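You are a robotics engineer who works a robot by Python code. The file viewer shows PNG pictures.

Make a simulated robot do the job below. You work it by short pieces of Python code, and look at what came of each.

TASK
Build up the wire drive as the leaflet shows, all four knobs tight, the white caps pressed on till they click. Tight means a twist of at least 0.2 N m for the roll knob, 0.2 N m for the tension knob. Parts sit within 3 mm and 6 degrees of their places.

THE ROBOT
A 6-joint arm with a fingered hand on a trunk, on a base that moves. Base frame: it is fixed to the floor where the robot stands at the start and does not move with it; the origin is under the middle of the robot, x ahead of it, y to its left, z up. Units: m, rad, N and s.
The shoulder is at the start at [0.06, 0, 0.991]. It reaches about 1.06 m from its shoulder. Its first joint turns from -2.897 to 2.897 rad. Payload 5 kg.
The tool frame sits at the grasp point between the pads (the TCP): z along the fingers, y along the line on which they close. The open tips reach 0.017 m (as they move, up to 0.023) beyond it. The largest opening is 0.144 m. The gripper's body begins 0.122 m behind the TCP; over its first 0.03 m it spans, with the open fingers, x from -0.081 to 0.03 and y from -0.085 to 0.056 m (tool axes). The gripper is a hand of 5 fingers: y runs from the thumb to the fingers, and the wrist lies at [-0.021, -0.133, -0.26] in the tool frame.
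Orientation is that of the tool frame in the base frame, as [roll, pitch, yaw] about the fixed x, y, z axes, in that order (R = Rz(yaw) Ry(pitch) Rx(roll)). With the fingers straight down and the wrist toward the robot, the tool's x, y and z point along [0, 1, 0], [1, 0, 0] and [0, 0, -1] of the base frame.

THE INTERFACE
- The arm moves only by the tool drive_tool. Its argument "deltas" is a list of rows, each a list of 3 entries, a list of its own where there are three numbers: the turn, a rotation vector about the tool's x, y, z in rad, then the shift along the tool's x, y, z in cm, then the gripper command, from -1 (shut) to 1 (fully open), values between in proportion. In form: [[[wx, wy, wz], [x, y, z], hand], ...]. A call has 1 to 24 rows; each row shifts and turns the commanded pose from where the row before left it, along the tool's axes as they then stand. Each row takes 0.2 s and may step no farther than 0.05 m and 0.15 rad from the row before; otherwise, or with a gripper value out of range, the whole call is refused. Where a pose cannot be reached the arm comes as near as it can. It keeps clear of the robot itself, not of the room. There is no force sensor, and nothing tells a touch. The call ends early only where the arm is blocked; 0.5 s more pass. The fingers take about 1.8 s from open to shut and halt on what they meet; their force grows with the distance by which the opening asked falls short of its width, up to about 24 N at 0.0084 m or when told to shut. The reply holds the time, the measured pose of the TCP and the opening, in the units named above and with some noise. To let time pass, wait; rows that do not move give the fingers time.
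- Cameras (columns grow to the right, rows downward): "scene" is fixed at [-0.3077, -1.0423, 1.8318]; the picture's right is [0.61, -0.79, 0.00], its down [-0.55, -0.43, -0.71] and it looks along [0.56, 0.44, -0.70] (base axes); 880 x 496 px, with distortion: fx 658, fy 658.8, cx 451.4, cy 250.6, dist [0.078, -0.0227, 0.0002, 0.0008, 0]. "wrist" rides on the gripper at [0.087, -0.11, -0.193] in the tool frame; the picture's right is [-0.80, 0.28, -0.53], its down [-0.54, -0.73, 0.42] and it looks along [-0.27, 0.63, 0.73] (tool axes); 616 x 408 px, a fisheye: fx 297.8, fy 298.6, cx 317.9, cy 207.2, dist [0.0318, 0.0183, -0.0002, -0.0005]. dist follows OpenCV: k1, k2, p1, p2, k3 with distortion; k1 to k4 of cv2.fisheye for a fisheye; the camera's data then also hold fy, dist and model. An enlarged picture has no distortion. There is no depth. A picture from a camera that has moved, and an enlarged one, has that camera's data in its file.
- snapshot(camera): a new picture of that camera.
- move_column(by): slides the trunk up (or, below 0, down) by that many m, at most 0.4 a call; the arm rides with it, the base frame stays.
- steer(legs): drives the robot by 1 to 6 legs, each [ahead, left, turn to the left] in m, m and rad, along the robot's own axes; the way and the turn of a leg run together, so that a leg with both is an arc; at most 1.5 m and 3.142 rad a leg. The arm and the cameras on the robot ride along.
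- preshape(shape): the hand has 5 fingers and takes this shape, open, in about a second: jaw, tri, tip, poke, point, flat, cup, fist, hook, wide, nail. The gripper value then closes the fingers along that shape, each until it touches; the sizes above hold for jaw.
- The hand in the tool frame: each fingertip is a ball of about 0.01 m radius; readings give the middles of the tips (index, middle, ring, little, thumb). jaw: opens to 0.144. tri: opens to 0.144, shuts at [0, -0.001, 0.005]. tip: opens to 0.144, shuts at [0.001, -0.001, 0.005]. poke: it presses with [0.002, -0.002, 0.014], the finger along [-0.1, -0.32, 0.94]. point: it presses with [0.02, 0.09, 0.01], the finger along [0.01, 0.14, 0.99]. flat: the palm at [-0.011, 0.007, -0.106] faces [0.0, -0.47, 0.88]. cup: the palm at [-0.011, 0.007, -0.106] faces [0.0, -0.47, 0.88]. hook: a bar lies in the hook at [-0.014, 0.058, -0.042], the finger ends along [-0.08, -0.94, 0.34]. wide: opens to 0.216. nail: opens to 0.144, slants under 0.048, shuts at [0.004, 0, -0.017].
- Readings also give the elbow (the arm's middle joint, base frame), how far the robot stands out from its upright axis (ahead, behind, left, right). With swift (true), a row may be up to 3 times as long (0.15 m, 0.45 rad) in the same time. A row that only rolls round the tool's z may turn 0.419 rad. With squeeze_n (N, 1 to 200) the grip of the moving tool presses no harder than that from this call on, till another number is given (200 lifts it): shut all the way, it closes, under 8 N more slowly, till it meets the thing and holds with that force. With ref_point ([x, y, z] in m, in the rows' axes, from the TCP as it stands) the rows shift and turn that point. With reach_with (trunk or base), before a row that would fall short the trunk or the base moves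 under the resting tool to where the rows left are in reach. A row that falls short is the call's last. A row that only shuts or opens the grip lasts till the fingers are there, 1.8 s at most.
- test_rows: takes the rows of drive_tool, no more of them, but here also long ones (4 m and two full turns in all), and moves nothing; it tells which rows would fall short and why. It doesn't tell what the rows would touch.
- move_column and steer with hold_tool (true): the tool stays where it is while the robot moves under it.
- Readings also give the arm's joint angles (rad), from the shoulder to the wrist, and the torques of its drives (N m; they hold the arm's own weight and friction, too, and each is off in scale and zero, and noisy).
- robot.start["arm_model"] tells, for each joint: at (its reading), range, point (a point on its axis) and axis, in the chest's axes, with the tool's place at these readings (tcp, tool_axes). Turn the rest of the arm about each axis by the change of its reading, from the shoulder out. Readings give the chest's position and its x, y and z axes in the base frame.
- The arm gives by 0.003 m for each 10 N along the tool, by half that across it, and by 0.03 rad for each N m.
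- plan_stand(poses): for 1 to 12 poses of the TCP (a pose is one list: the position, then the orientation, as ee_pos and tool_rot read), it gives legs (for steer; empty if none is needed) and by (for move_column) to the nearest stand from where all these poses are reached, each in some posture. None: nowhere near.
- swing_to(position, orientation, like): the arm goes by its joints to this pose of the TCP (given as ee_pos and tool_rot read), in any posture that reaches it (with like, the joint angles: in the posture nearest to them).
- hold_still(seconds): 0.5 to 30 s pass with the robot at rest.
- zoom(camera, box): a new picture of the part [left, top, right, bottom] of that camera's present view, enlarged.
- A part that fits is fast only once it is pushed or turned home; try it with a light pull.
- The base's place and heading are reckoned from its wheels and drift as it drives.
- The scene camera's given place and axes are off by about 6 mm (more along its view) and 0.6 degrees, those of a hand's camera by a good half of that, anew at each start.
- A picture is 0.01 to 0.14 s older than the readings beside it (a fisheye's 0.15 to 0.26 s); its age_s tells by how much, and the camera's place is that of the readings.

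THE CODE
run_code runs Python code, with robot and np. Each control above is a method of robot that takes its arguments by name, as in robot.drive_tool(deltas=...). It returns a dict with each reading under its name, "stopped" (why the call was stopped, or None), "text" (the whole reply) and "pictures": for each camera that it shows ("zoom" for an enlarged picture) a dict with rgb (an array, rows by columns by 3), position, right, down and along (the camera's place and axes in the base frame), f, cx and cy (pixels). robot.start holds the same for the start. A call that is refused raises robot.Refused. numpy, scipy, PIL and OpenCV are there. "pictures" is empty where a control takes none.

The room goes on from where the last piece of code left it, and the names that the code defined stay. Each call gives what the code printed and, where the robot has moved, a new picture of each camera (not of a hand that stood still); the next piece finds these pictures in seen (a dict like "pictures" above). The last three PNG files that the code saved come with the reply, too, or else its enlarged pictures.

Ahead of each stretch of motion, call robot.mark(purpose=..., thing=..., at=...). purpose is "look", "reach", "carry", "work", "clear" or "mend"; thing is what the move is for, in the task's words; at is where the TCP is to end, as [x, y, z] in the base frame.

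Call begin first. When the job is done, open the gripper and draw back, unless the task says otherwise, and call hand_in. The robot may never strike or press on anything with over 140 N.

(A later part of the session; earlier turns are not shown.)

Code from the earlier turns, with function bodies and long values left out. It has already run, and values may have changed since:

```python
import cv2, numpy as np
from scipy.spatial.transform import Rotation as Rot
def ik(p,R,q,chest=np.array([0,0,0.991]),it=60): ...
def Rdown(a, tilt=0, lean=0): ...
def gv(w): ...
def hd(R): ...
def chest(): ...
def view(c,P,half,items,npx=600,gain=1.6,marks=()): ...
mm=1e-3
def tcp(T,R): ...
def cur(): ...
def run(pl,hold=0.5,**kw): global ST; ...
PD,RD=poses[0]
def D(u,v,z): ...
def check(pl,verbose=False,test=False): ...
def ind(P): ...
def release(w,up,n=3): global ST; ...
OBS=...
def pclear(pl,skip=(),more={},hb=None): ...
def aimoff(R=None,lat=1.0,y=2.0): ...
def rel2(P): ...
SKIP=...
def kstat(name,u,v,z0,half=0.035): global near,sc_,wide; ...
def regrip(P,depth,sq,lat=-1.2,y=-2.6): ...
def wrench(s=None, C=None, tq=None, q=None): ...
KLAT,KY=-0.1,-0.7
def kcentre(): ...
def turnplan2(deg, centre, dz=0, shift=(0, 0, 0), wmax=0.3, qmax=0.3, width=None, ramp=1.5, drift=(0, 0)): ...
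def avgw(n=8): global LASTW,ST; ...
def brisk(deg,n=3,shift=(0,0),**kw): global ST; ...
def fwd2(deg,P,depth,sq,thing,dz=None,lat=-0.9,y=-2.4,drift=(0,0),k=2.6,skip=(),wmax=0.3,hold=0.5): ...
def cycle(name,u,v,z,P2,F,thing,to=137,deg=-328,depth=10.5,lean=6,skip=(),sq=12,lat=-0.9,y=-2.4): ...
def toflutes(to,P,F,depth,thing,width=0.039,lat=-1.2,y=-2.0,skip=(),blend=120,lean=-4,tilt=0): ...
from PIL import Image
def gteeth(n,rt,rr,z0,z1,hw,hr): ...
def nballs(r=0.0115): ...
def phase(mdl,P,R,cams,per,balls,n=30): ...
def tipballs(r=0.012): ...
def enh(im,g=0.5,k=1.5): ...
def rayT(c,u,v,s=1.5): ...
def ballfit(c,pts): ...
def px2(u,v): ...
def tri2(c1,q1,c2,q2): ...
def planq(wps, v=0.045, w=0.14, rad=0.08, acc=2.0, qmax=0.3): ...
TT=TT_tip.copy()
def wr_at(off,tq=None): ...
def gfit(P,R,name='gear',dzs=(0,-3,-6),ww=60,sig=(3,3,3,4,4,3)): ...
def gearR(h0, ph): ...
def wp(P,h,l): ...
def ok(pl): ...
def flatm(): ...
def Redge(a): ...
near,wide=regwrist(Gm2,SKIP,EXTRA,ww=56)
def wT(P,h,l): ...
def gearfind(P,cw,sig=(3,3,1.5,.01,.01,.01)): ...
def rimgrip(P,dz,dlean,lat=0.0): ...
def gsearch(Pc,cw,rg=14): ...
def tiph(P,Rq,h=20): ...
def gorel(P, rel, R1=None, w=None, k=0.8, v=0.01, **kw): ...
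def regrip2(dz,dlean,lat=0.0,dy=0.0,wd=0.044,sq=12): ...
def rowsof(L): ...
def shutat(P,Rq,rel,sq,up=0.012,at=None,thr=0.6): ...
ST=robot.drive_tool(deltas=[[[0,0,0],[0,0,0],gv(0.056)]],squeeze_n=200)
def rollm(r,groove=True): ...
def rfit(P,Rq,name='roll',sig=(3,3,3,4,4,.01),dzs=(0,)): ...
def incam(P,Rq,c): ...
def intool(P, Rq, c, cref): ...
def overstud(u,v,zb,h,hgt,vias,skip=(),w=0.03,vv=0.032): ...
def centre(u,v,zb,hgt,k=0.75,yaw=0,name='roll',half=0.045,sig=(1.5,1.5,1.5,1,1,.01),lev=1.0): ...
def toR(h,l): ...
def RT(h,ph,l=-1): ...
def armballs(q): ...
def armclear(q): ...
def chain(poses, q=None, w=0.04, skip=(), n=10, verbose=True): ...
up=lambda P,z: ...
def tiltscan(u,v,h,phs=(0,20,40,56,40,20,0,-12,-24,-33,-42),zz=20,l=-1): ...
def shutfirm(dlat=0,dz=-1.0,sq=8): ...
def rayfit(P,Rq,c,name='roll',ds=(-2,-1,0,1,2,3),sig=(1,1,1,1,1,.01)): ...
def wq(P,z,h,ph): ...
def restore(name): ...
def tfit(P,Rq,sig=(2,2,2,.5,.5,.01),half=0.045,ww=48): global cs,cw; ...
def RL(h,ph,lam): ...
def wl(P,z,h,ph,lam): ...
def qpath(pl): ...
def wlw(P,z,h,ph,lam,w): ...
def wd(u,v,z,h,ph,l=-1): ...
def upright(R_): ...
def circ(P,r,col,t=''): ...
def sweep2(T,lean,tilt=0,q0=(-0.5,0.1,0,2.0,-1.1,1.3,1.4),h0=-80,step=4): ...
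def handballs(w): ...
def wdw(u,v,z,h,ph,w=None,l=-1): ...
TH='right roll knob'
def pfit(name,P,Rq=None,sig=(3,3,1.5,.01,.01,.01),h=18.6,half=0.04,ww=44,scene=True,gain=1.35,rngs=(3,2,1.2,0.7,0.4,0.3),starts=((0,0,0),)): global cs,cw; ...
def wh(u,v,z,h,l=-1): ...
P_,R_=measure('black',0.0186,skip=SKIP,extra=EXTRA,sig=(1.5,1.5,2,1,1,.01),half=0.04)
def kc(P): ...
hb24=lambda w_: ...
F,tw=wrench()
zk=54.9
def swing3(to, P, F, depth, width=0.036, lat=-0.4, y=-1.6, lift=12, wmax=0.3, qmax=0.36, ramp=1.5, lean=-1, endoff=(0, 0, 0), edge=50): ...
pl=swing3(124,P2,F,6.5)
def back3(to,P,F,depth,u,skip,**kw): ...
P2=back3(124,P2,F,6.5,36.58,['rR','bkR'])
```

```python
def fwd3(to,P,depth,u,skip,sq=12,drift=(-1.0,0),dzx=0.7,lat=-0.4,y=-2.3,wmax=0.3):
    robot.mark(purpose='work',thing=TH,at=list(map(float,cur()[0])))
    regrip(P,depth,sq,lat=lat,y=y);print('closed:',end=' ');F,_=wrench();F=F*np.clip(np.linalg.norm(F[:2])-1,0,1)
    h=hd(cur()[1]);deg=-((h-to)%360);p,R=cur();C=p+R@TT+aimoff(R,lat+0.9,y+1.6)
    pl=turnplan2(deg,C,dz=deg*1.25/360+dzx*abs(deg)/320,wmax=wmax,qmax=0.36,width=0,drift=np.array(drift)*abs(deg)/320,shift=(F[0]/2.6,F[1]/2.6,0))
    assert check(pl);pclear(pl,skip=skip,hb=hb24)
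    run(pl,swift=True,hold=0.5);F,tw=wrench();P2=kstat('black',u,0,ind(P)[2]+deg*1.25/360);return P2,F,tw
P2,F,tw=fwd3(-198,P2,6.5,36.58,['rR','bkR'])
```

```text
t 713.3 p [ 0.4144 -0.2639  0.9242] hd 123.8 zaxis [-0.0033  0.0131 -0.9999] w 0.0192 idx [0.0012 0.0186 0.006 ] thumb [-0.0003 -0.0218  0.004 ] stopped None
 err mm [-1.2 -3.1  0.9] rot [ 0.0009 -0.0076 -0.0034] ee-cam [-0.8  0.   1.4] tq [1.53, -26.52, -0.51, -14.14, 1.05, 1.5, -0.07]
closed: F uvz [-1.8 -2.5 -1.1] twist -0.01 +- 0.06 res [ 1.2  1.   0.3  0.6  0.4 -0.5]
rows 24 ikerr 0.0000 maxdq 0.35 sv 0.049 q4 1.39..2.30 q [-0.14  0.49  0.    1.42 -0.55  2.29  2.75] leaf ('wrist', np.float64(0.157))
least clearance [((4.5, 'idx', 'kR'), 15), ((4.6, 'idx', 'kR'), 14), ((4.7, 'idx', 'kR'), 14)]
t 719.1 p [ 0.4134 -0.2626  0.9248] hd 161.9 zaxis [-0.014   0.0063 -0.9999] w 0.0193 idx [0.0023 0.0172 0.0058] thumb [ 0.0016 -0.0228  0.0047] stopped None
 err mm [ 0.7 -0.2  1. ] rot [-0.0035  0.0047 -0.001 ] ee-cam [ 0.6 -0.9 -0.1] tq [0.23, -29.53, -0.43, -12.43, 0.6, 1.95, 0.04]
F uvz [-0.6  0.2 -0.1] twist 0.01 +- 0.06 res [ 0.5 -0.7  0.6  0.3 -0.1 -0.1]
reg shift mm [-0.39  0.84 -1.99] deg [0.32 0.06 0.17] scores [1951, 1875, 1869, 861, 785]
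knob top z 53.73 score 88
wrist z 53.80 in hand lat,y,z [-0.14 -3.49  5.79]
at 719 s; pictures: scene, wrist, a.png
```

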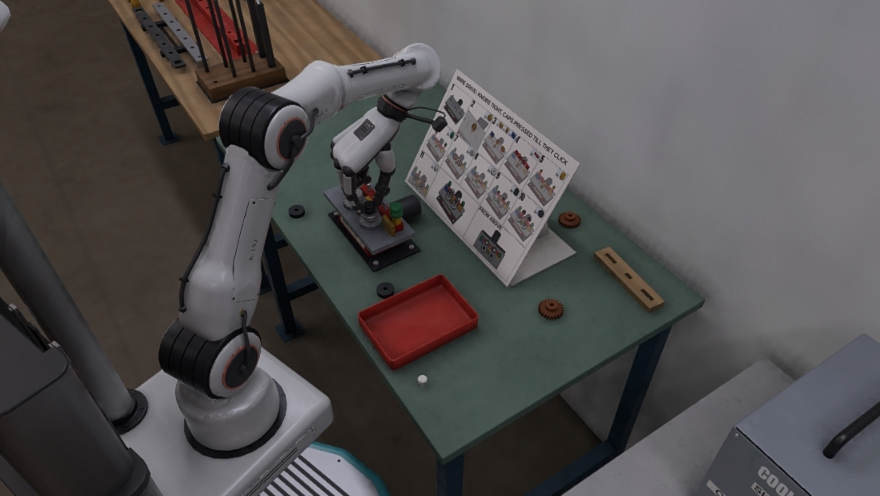

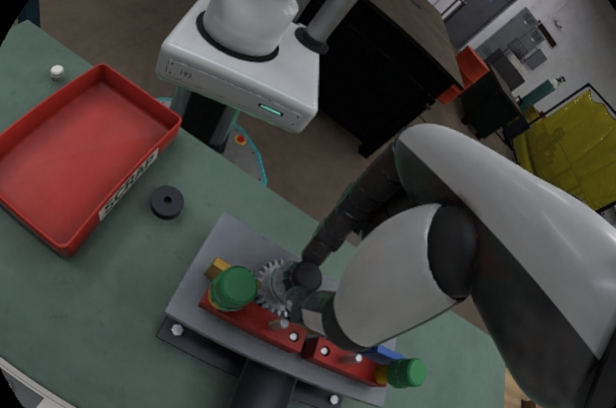

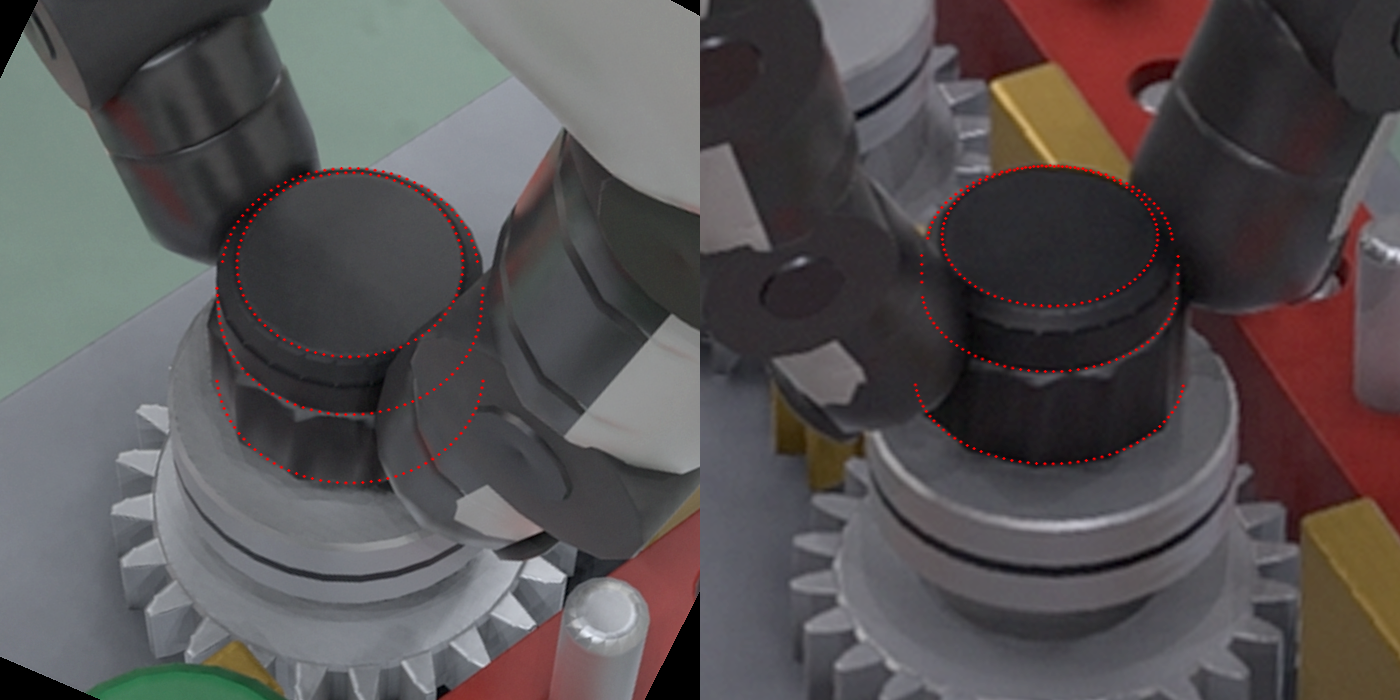

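```python
def cyc3(P2,F,u,skip,to0,to1,depth=6.3,**kw):
    P2=back3(to0,P2,F,depth+0.3,u,skip,lat=-1.2,y=-2.2)
    r=rel2(P2);assert abs(r[0]+0.4)<3.5 and abs(r[1]+2.3)<3.5 and abs(r[2]-depth)<3
    return fwd3(to1,P2,depth,u,skip,**kw)
P2,F,tw=cyc3(P2,F,36.58,['rR','bkR'],124,-198)
```

```text
rows 24 ikerr 0.0000 maxdq 0.35 sv 0.050 q4 1.36..2.28 q [-0.01  0.37  0.    1.61 -0.07  1.9  -2.88] leaf ('wrist', np.float64(0.158))
least clearance [((1.2, 'thumb', 'kR'), 22), ((1.7, 'tnail', 'apR'), 0), ((1.8, 'tnail', 'apR'), 0)]
t 726.4 p [ 0.4147 -0.2645  0.9245] hd 123.8 zaxis [-0.0051  0.0073 -1.    ] w 0.04 idx [0.0002 0.0302 0.0048] thumb [ 0.0014 -0.0302  0.0037] stopped None
 err mm [-0.2 -2.   2.5] rot [-0.0072 -0.0046 -0.0035] ee-cam [ 0.3 -0.1 -1.4] tq [-0.03, -25.96, -0.26, -13.12, 1.54, 2.07, -0.01]
reg shift mm [-0.09  3.46 -1.3 ] deg [-0.12  0.33  0.19] scores [1572, 1468, 914, 855, 710]
knob top z 53.85 score 93
wrist z 54.51 in hand lat,y,z [-1.27 -2.62  6.17]
t 728.7 p [ 0.4145 -0.2637  0.9242] hd 123.8 zaxis [-0.0062  0.0066 -1.    ] w 0.0187 idx [0.0007 0.0183 0.0059] thumb [-0.0001 -0.0229  0.0049] stopped None
 err mm [-1.  -2.9  1.1] rot [ 0.0015 -0.0046 -0.0032] ee-cam [0.9 0.4 0.6] tq [0.74, -26.44, -0.57, -12.99, 1.19, 1.78, -0.11]
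closed: F uvz [-1.1 -0.6  0.2] twist -0.11 +- 0.06 res [ 1.4  0.1  1.   0.8  0.3 -0.6]
rows 24 ikerr 0.0000 maxdq 0.35 sv 0.050 q4 1.39..2.29 q [-0.14  0.49  0.    1.42 -0.55  2.29  2.75] leaf ('wrist', np.float64(0.158))
least clearance [((3.5, 'idx', 'kR'), 15), ((3.7, 'idx', 'kR'), 14), ((3.7, 'idx', 'kR'), 14)]
t 734.4 p [ 0.4141 -0.2628  0.9235] hd 162.3 zaxis [-0.0104  0.0028 -0.9999] w 0.0206 idx [0.0009 0.0185 0.0056] thumb [-0.0011 -0.023   0.0047] stopped None
 err mm [ 0.5  0.2 -0.3] rot [-0.      0.0029  0.0055] ee-cam [ 1.3 -0.7  1.1] tq [0.32, -31.0, -0.55, -12.89, 0.87, 2.17, 0.0]
F uvz [ 0.   0.1 -2.2] twist 0.00 +- 0.06 res [ 2.  -1.4  1.4  1.2 -0.1 -0.7]
reg shift mm [ 0.    0.71 -0.73] deg [ 0.15  0.26 -0.03] scores [1983, 1973, 1929, 921, 814]
knob top z 52.78 score 87
wrist z 52.76 in hand lat,y,z [-0.08 -2.4   4.88]
at 734 s; pictures: scene, wrist, a.png
```

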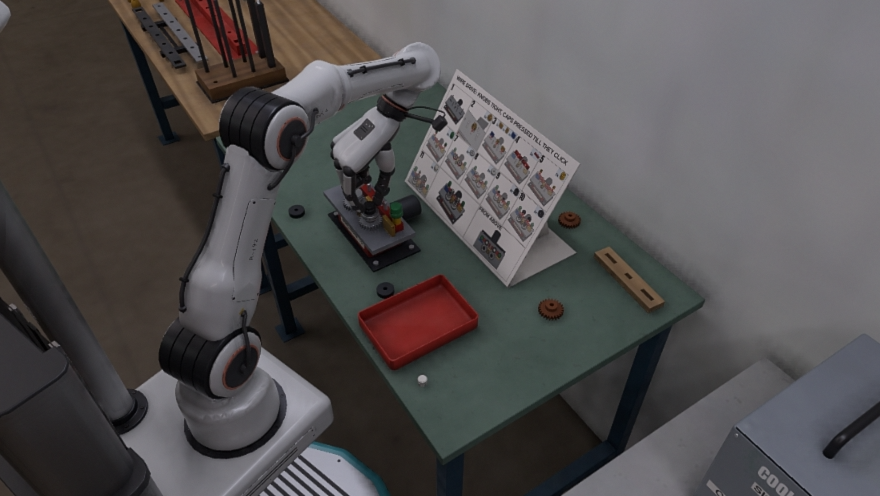

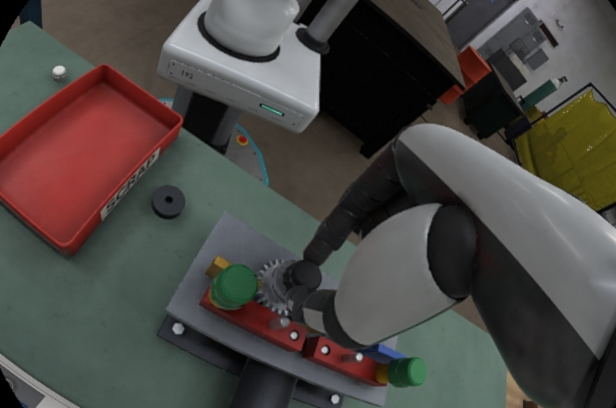

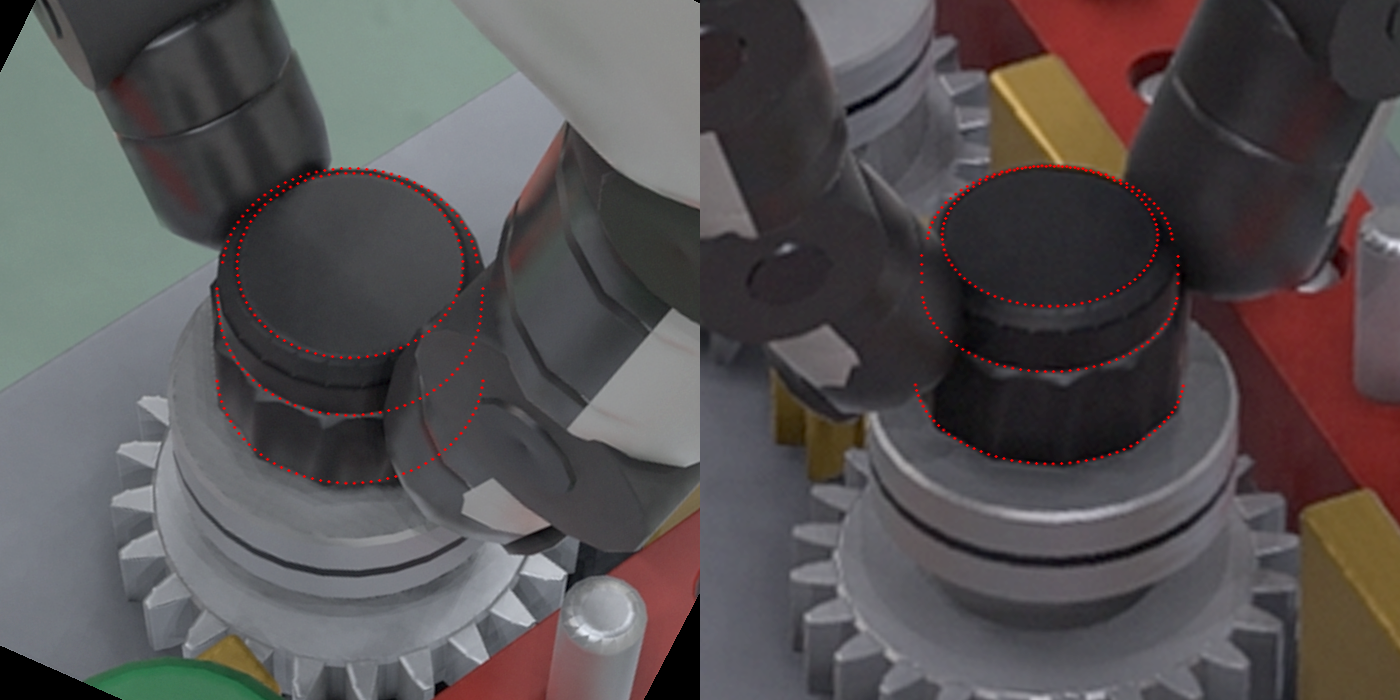

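```python
P2,F,tw=cyc3(P2,F,36.58,['rR','bkR'],125,-198,depth=5.8,dzx=0.0)
```

```text
rows 24 ikerr 0.0000 maxdq 0.35 sv 0.050 q4 1.36..2.29 q [-0.01  0.37  0.    1.61 -0.08  1.91 -2.9 ] leaf ('wrist', np.float64(0.158))
least clearance [((0.9, 'thumb', 'kR'), 22), ((1.0, 'tnail', 'apR'), 0), ((1.2, 'tnail', 'apR'), 0)]
t 742.1 p [ 0.4152 -0.2629  0.922 ] hd 124.9 zaxis [-0.0052  0.0083 -1.    ] w 0.0367 idx [-0.0001  0.0293  0.0058] thumb [ 0.0004 -0.0305  0.0033] stopped None
 err mm [ 0.5 -0.3  1.4] rot [-0.006  -0.0048 -0.0015] ee-cam [-0.8 -0.4  0.5] tq [-0.25, -26.55, -0.48, -13.03, 1.51, 2.02, 0.01]
reg shift mm [ 0.18  2.96 -1.28] deg [-0.08  0.28  0.06] scores [1541, 1540, 947, 847, 763]
knob top z 52.87 score 93
wrist z 53.45 in hand lat,y,z [ 0.09 -3.04  7.54]
t 743.7 p [ 0.4148 -0.2642  0.9233] hd 124.9 zaxis [-0.005   0.0102 -0.9999] w 0.0189 idx [0.0013 0.0193 0.0049] thumb [-0.0004 -0.0225  0.0038] stopped None
 err mm [-0.7 -3.3  0.8] rot [ 0.0033 -0.0051 -0.0022] ee-cam [ 0.7 -0.5  1.2] tq [-0.52, -26.85, -0.77, -12.67, 1.67, 2.14, 0.06]
closed: F uvz [0.6 0.8 0.9] twist 0.06 +- 0.06 res [-0.4 -1.1  0.3 -0.1 -0.3  0.2]
rows 24 ikerr 0.0000 maxdq 0.35 sv 0.049 q4 1.39..2.29 q [-0.14  0.5   0.    1.42 -0.55  2.29  2.75] leaf ('wrist', np.float64(0.156))
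least clearance [((2.3, 'idx', 'kR'), 15), ((2.5, 'idx', 'kR'), 15), ((2.8, 'idx', 'kR'), 14)]
t 749.4 p [ 0.4148 -0.2641  0.924 ] hd 161.8 zaxis [-0.0047  0.0039 -1.    ] w 0.0217 idx [0.0012 0.0179 0.0053] thumb [-0.0004 -0.0225  0.0038] stopped None
 err mm [ 0.9 -0.5  1.8] rot [-0.0027 -0.004  -0.0036] ee-cam [-0.   0.7 -1.4] tq [0.65, -27.85, -0.45, -10.8, 0.23, 1.82, 0.11]
F uvz [-2.2  1.6  3. ] twist 0.02 +- 0.06 res [ 1.  -0.7  0.7  0.6 -0.1 -0.3]
reg shift mm [-0.91  1.86 -2.56] deg [0.26 0.34 0.05] scores [1930, 1066, 924, 820, 797]
knob top z 51.65 score 89
wrist z 51.59 in hand lat,y,z [-0.29 -2.46  4.97]
at 749 s; pictures: scene, wrist, a.png
```

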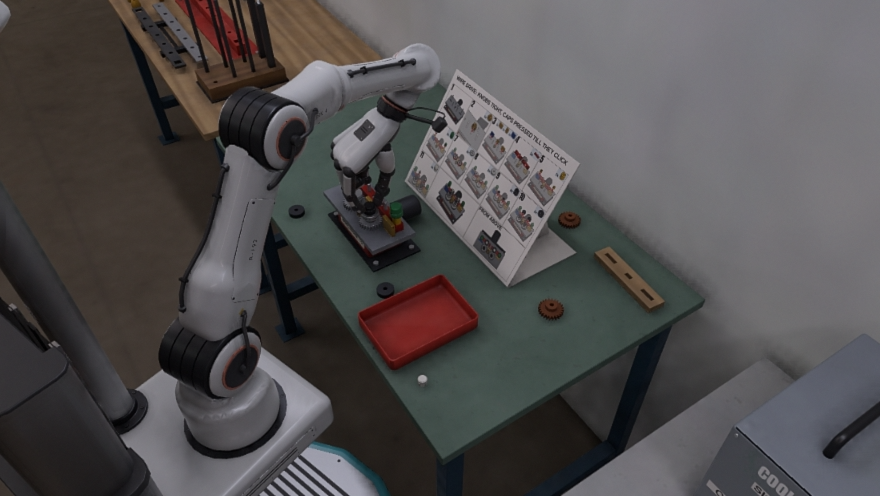

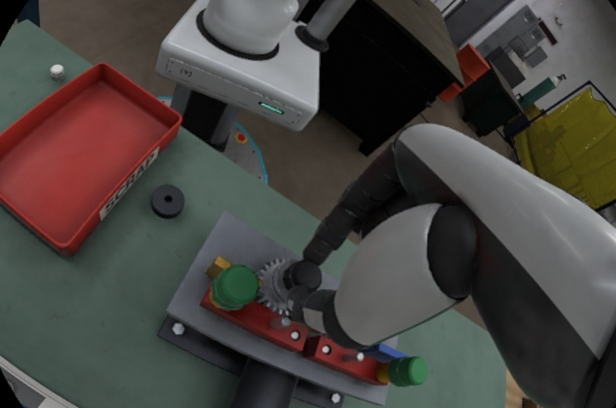

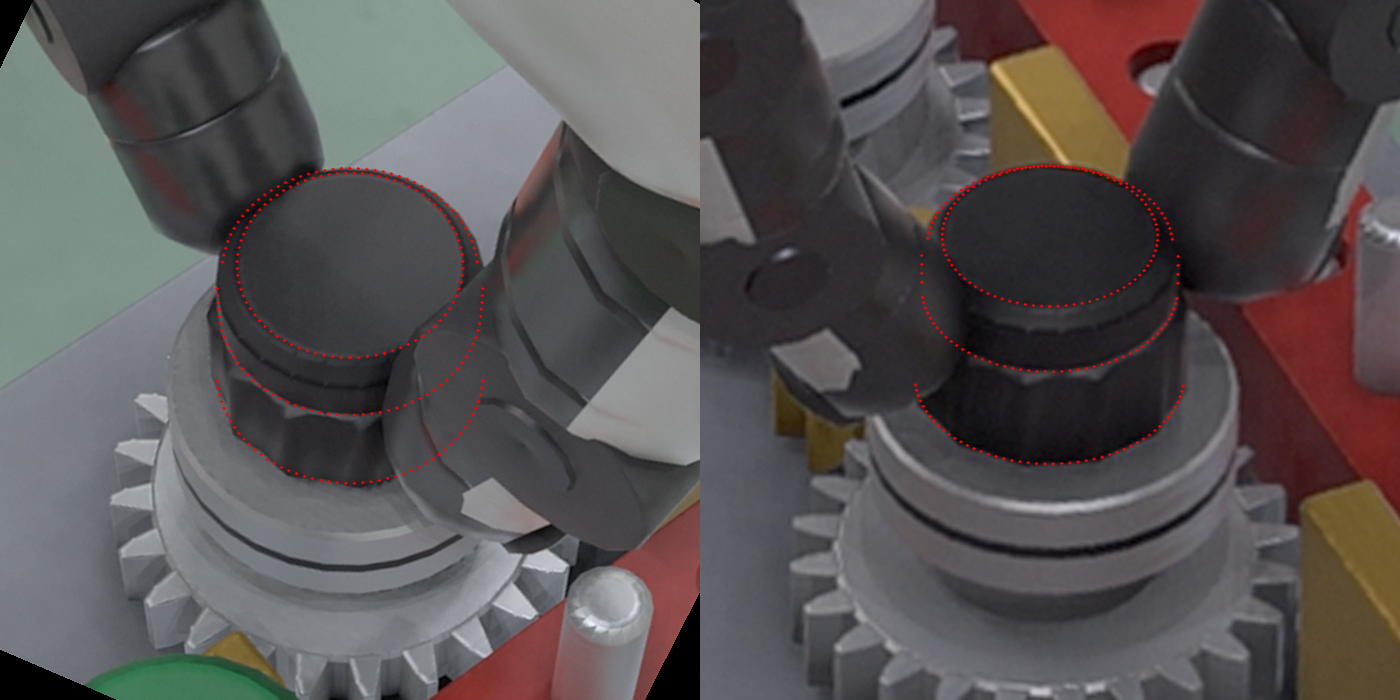

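```python
P2,F,tw=cyc3(P2,F,36.58,['rR','bkR'],122,-150,depth=5.2,dzx=0.2)
```

```text
rows 24 ikerr 0.0000 maxdq 0.35 sv 0.050 q4 1.37..2.28 q [-0.01  0.36  0.    1.62 -0.05  1.88 -2.85] leaf ('wrist', np.float64(0.158))
least clearance [((0.3, 'tnail', 'apR'), 0), ((0.4, 'tnail', 'apR'), 0), ((1.0, 'thumb', 'kR'), 22)]
t 757.1 p [ 0.4153 -0.2638  0.9232] hd 122.0 zaxis [-0.0046  0.0157 -0.9999] w 0.0389 idx [0.0006 0.0277 0.0051] thumb [ 0.0005 -0.0299  0.004 ] stopped None
 err mm [ 0.1 -1.5  1.1] rot [ 0.001  -0.0047  0.0007] ee-cam [1.8 0.4 0.8] tq [-0.13, -26.01, -0.61, -13.25, 1.57, 2.06, -0.01]
reg shift mm [ 0.67  3.36 -0.94] deg [-0.28  0.38  0.18] scores [1722, 1622, 1518, 861, 758]
knob top z 51.68 score 96
wrist z 52.51 in hand lat,y,z [ 0.2  -2.38  5.04]
t 758.4 p [ 0.4154 -0.2637  0.9231] hd 122.0 zaxis [-0.0048  0.0158 -0.9999] w 0.0225 idx [0.0015 0.0193 0.0046] thumb [ 0.     -0.0226  0.0043] stopped None
 err mm [-0.7 -3.3  0.7] rot [ 0.005  -0.0064 -0.0036] ee-cam [1.7 0.4 0.8] tq [0.16, -26.31, -0.52, -13.03, 1.47, 1.93, 0.06]
closed: F uvz [-0.3 -0.1  0.6] twist 0.08 +- 0.06 res [-0.  -0.2  0.1  0.  -0.   0. ]
rows 21 ikerr 0.0000 maxdq 0.35 sv 0.048 q4 1.43..2.30 q [-0.33  0.49  0.    1.43 -1.02  2.38  2.05] leaf ('cam', np.float64(0.167))
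least clearance [((2.9, 'idx', 'kR'), 14), ((2.9, 'idx', 'kR'), 14), ((2.9, 'idx', 'kR'), 15)]
t 763.5 p [ 0.4152 -0.2657  0.9248] hd -149.8 zaxis [-0.0086 -0.0037 -1.    ] w 0.0222 idx [0.0015 0.0193 0.0046] thumb [-0.0021 -0.0209  0.0045] stopped None
 err mm [ 1.7 -1.   2.5] rot [-0.0036 -0.006   0.0035] ee-cam [-0.8  0.3  0.9] tq [-0.04, -26.94, -0.3, -11.64, -0.44, 0.98, 0.03]
F uvz [0.2 0.3 3.5] twist 0.13 +- 0.05 res [ 0.3  0.3 -0.2  0.1  0.1 -0.1]
reg shift mm [-0.08 -0.27 -1.3 ] deg [0.13 0.38 0.14] scores [2275, 2273, 2254, 1456, 918]
knob top z 51.36 score 26
wrist z 50.95 in hand lat,y,z [-1.72 -1.88  2.27]
at 764 s; pictures: scene, wrist, a.png
```

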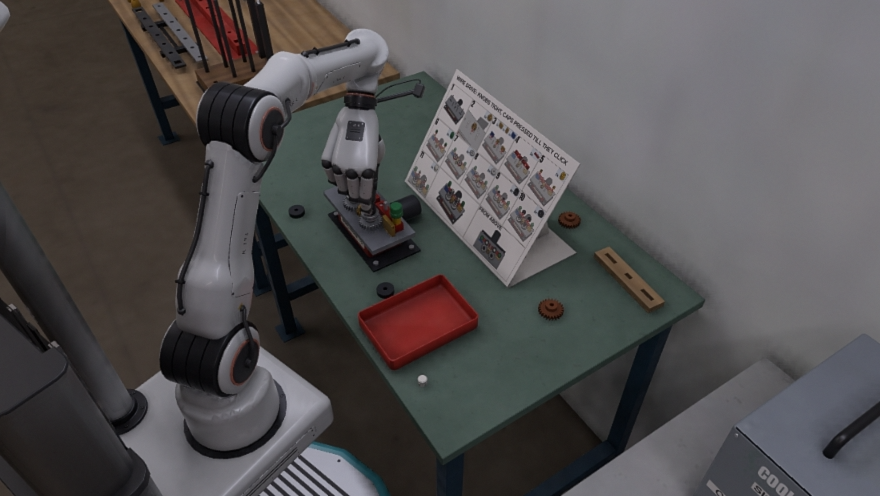

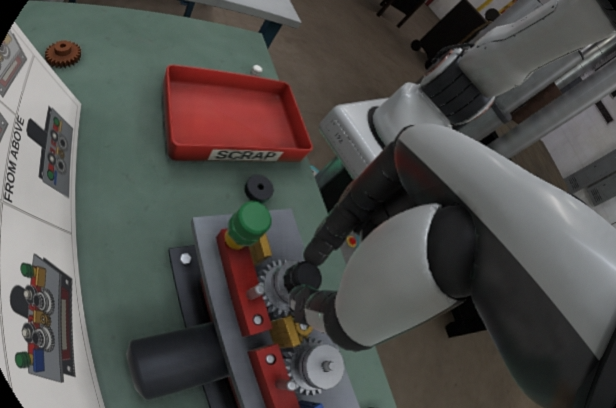

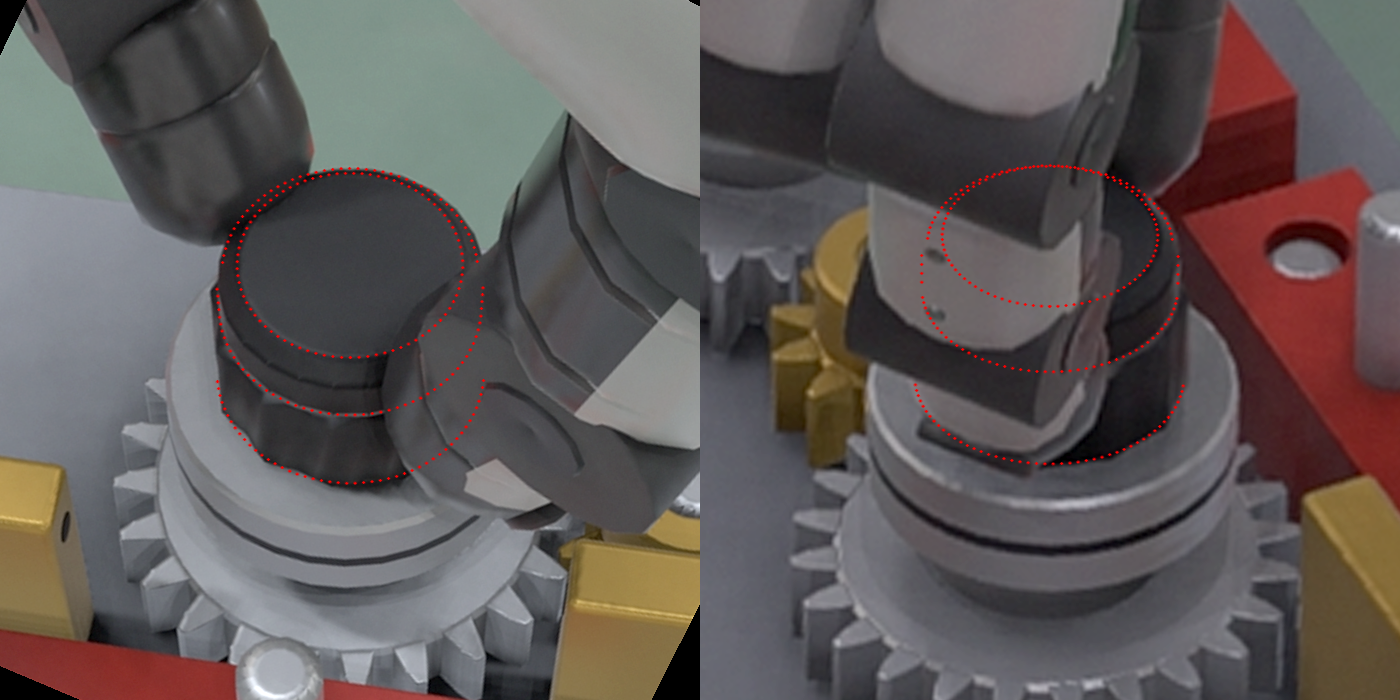

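```python
OBS['bkR']=('c',36.58,0,13.4,32,50.9)
pl=swing3(-96,P2,F,9.4,width=0.037,lat=-0.8,y=-2.0,lift=0,wmax=0.22);assert check(pl);pclear(pl,skip=['rR','bkR'],hb=handballs);pclear(pl,skip=[k for k in OBS if k!='bkR'],hb=handballs)
robot.mark(purpose='reach',thing=TH,at=list(map(float,pl['P'][-1])));release(0.037,0);run(pl,swift=True,hold=0.5)
P2=kstat('black',36.58,0,50.9);wrench()
```

```text
rows 6 ikerr 0.0000 maxdq 0.14 sv 0.075 q4 1.43..1.76 q [-0.49  0.27  0.    1.76 -1.12  1.86  1.72] leaf ('cam', np.float64(0.168))
least clearance [((4.0, 'thumb', 'roR'), 5), ((4.3, 'thumb', 'roR'), 5), ((4.4, 'thumb', 'roR'), 4)]
least clearance [((3.1, 'thumb', 'bkR'), 2), ((3.1, 'thumb', 'bkR'), 2), ((3.1, 'thumb', 'bkR'), 3)]
t 767.1 p [ 0.4157 -0.2647  0.9177] hd -96.3 zaxis [-0.002  -0.0104 -0.9999] w 0.0402 idx [-0.001   0.0285  0.0059] thumb [ 0.0002 -0.0288  0.0041] stopped None
 err mm [ 0.4  1.8 -0.1] rot [ 0.0069  0.0001 -0.0045] ee-cam [-0.9  1.1  0.6] tq [0.21, -23.67, -0.4, -12.95, -2.01, 0.37, 0.01]
reg shift mm [ 0.28 -0.71 -2.32] deg [0.29 0.4  0.03] scores [2560, 2556, 2555, 1912, 1413]
knob top z 49.34 score 20
wrist z 51.19 in hand lat,y,z [ 0.22 -0.93 10.61]
F uvz [-0.4 -0.   0.4] twist 0.02 +- 0.04 res [ 0.4  0.4 -0.6  0.2  0.1 -0.2]
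at 767 s; pictures: scene, wrist, a.png
```

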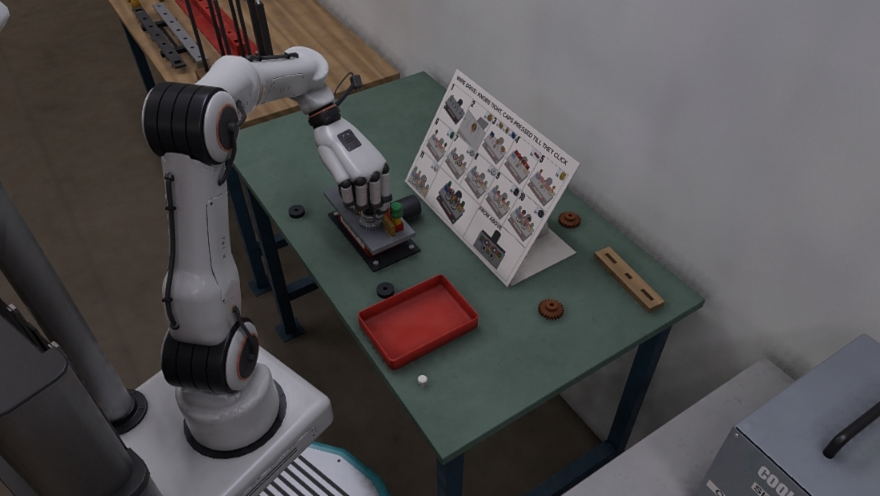

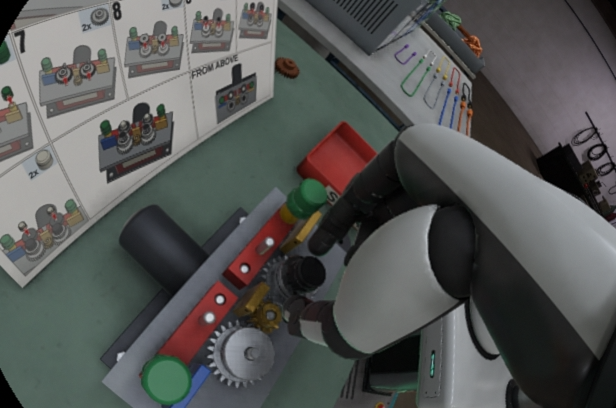

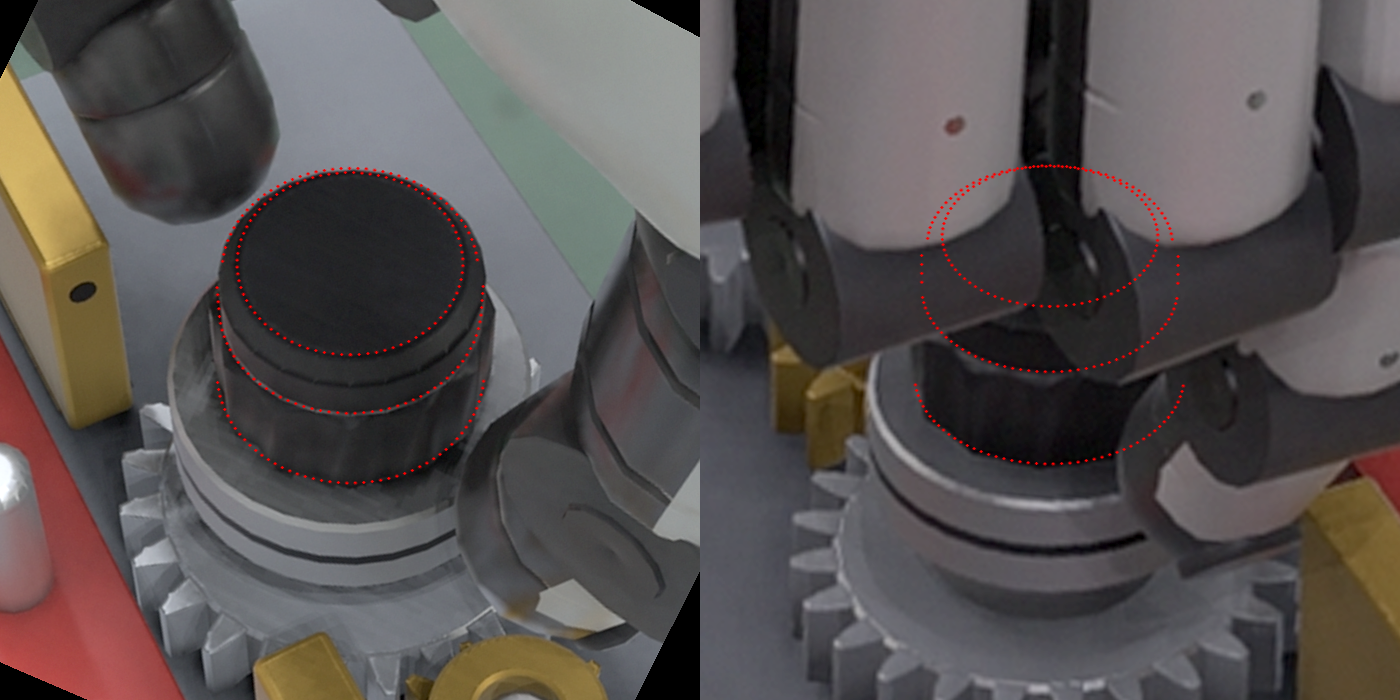

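```python
near0=near
robot.mark(purpose='work',thing=TH,at=list(map(float,cur()[0])))
regrip(P2,9.8,200,lat=-0.6,y=-1.9);F0,t0=wrench()
F,tw=brisk(-40,n=4)
(_,tw),_=avgw(3)
P2=kstat('black',36.58,0,50.9)
Image.fromarray(np.hstack([view(c_,D(36.58,0,42),0.028,[],700,gain=1.9) for c_ in (near0,near)])).save('b.png')
```

```text
t 768.5 p [ 0.4161 -0.2668  0.9171] hd -96.3 zaxis [-0.0029 -0.0104 -0.9999] w 0.0248 idx [0.0006 0.0191 0.0053] thumb [-0.0001 -0.0228  0.0033] stopped None
 err mm [-0.6 -0.2  0.9] rot [-0.005  -0.006  -0.0013] ee-cam [-0.6  2.5  0.5] tq [-0.21, -24.28, -0.46, -13.51, -1.9, 0.28, -0.05]
F uvz [ 0.6  0.2 -0.4] twist -0.03 +- 0.04 res [ 0.9  0.1 -0.8  0.5 -0.  -0.3]
t 769.8 p [ 0.4157 -0.2655  0.9189] hd -136.1 zaxis [-0.0085 -0.0104 -0.9999] w 0.0216 idx [0.0025 0.018  0.0049] thumb [-0.0042 -0.0209  0.0029] stopped None
 err mm [0.4 0.4 1.8] rot [-0.0041 -0.0025  0.0038] ee-cam [-1.5  0.5 -0.3] tq [-0.5, -28.96, -0.56, -14.05, -0.69, 0.67, 0.1]
F uvz [ 3.2 -1.4 -0.8] twist 0.22 +- 0.05 res [ 1.3 -0.6 -0.3  0.7 -0.1 -0.4]
mean [  0.237 -28.603  -0.367 -13.487  -1.26    0.513   0.193] sd [0.494 0.444 0.145 0.326 0.182 0.167 0.108]
F uvz [ 1.  -1.9 -0.5] twist 0.19 +- 0.05 res [ 0.3 -0.3  0.   0.2 -0.1 -0.1]
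reg shift mm [ 0.78  0.05 -1.01] deg [0.15 0.46 0.05] scores [2155, 2155, 2149, 1730, 1323]
knob top z 52.14 score 14
wrist z 50.85 in hand lat,y,z [-1.56 -0.7   7.76]
at 771 s; pictures: scene, wrist, a.png, b.png
```

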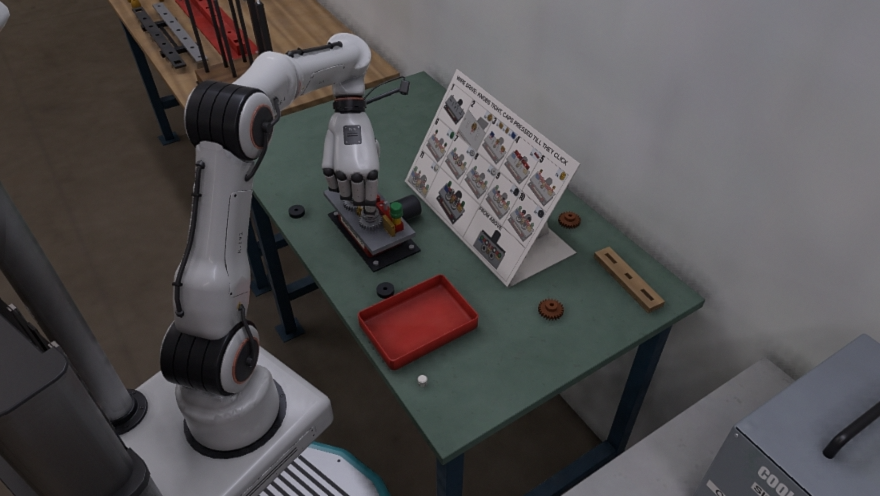

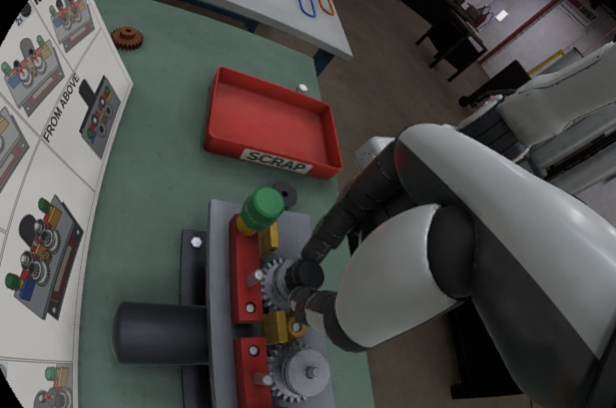

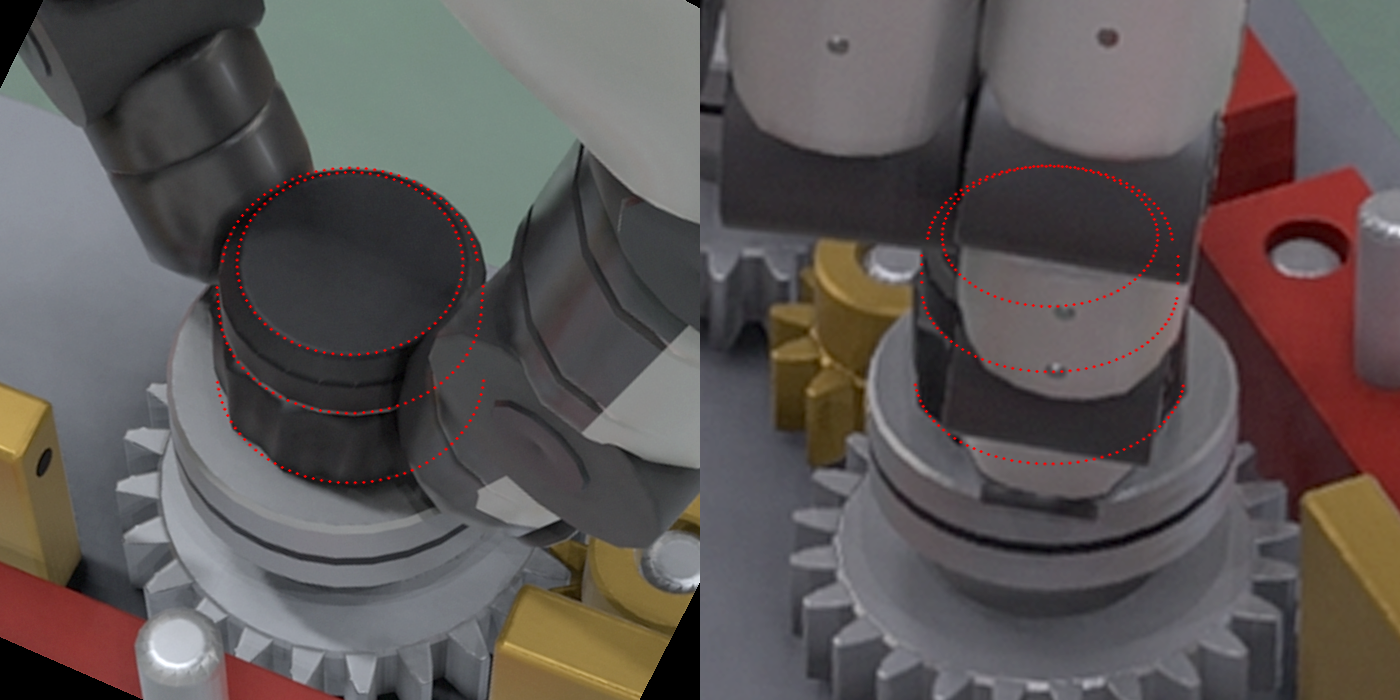

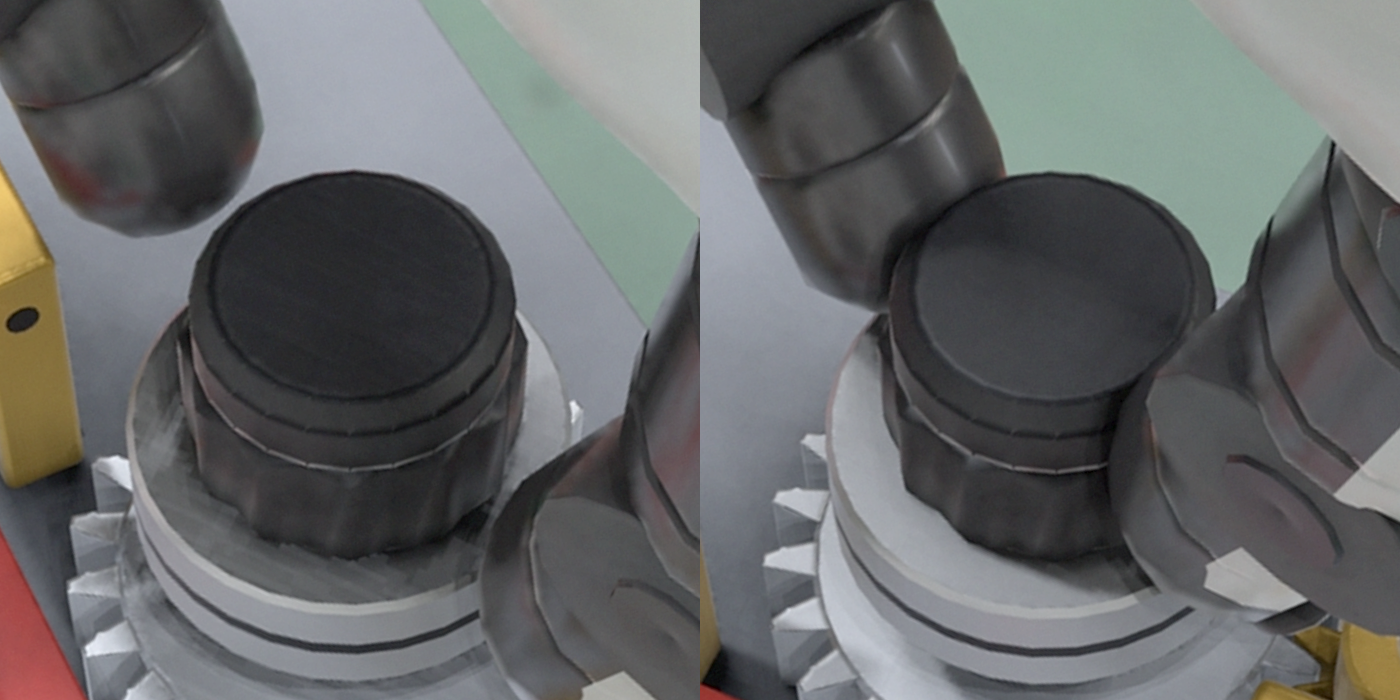

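```python
def brisk2(deg,n,dz=0,shift=(0,0),**kw):
    p,R=cur();C=kcentre();PP=[p];RM=[R]
    for i in range(1,n+1):
        Q=Rot.from_rotvec(RD[:,2]*np.radians(deg)*i/n).as_matrix();PP.append(C+Q@(p-C)+RD@np.r_[shift,dz]*mm*min(1,i/max(1,n-1)));RM.append(Q@R)
    rows=[[Rot.from_matrix(RM[i].T@RM[i+1]).as_rotvec().round(6).tolist(),(100*RM[i].T@(PP[i+1]-PP[i])).round(4).tolist(),-1] for i in range(n)]
    run(dict(rows=rows,P=np.array(PP),R=np.array(RM),w=0),hold=0,swift=True,**kw);return wrench()
near1=near
F,tw=brisk2(-14,2,dz=-1.8,shift=(0.4,-0.5))
(_,tw),_=avgw(3);P2=kstat('black',36.58,0,50.9)
Image.fromarray(np.hstack([view(c_,D(36.58,0,42),0.028,[],700,gain=1.9) for c_ in (near1,near)])).save('b.png')
```

```text
t 772.2 p [ 0.4144 -0.2648  0.9178] hd -149.7 zaxis [-0.0104 -0.0098 -0.9999] w 0.0219 idx [0.0011 0.0186 0.0053] thumb [-0.001  -0.0222  0.0023] stopped None
 err mm [-1.4  0.5  1.6] rot [-0.0058 -0.0082  0.0065] ee-cam [-1.7  0.7  0.8] tq [0.27, -26.15, -0.52, -10.23, -0.63, 0.95, 0.31]
F uvz [-1.  -0.   6.2] twist 0.38 +- 0.05 res [-2.3 -0.6  1.2 -0.9 -0.4  1. ]
mean [  1.523 -26.097  -0.523 -10.563  -1.067   0.673   0.307] sd [0.27  0.035 0.382 0.04  0.129 0.059 0.006]
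F uvz [-2.5 -0.9  5.9] twist 0.30 +- 0.05 res [ 0.3 -0.3  0.1  0.2 -0.1 -0.1]
reg shift mm [-0.49 -0.06 -1.2 ] deg [0.21 0.42 0.09] scores [2154, 2154, 1395, 1326, 848]
knob top z 49.98 score 33
wrist z 50.94 in hand lat,y,z [-0.13 -2.42  9.21]
at 774 s; pictures: scene, wrist, a.png, b.png
```

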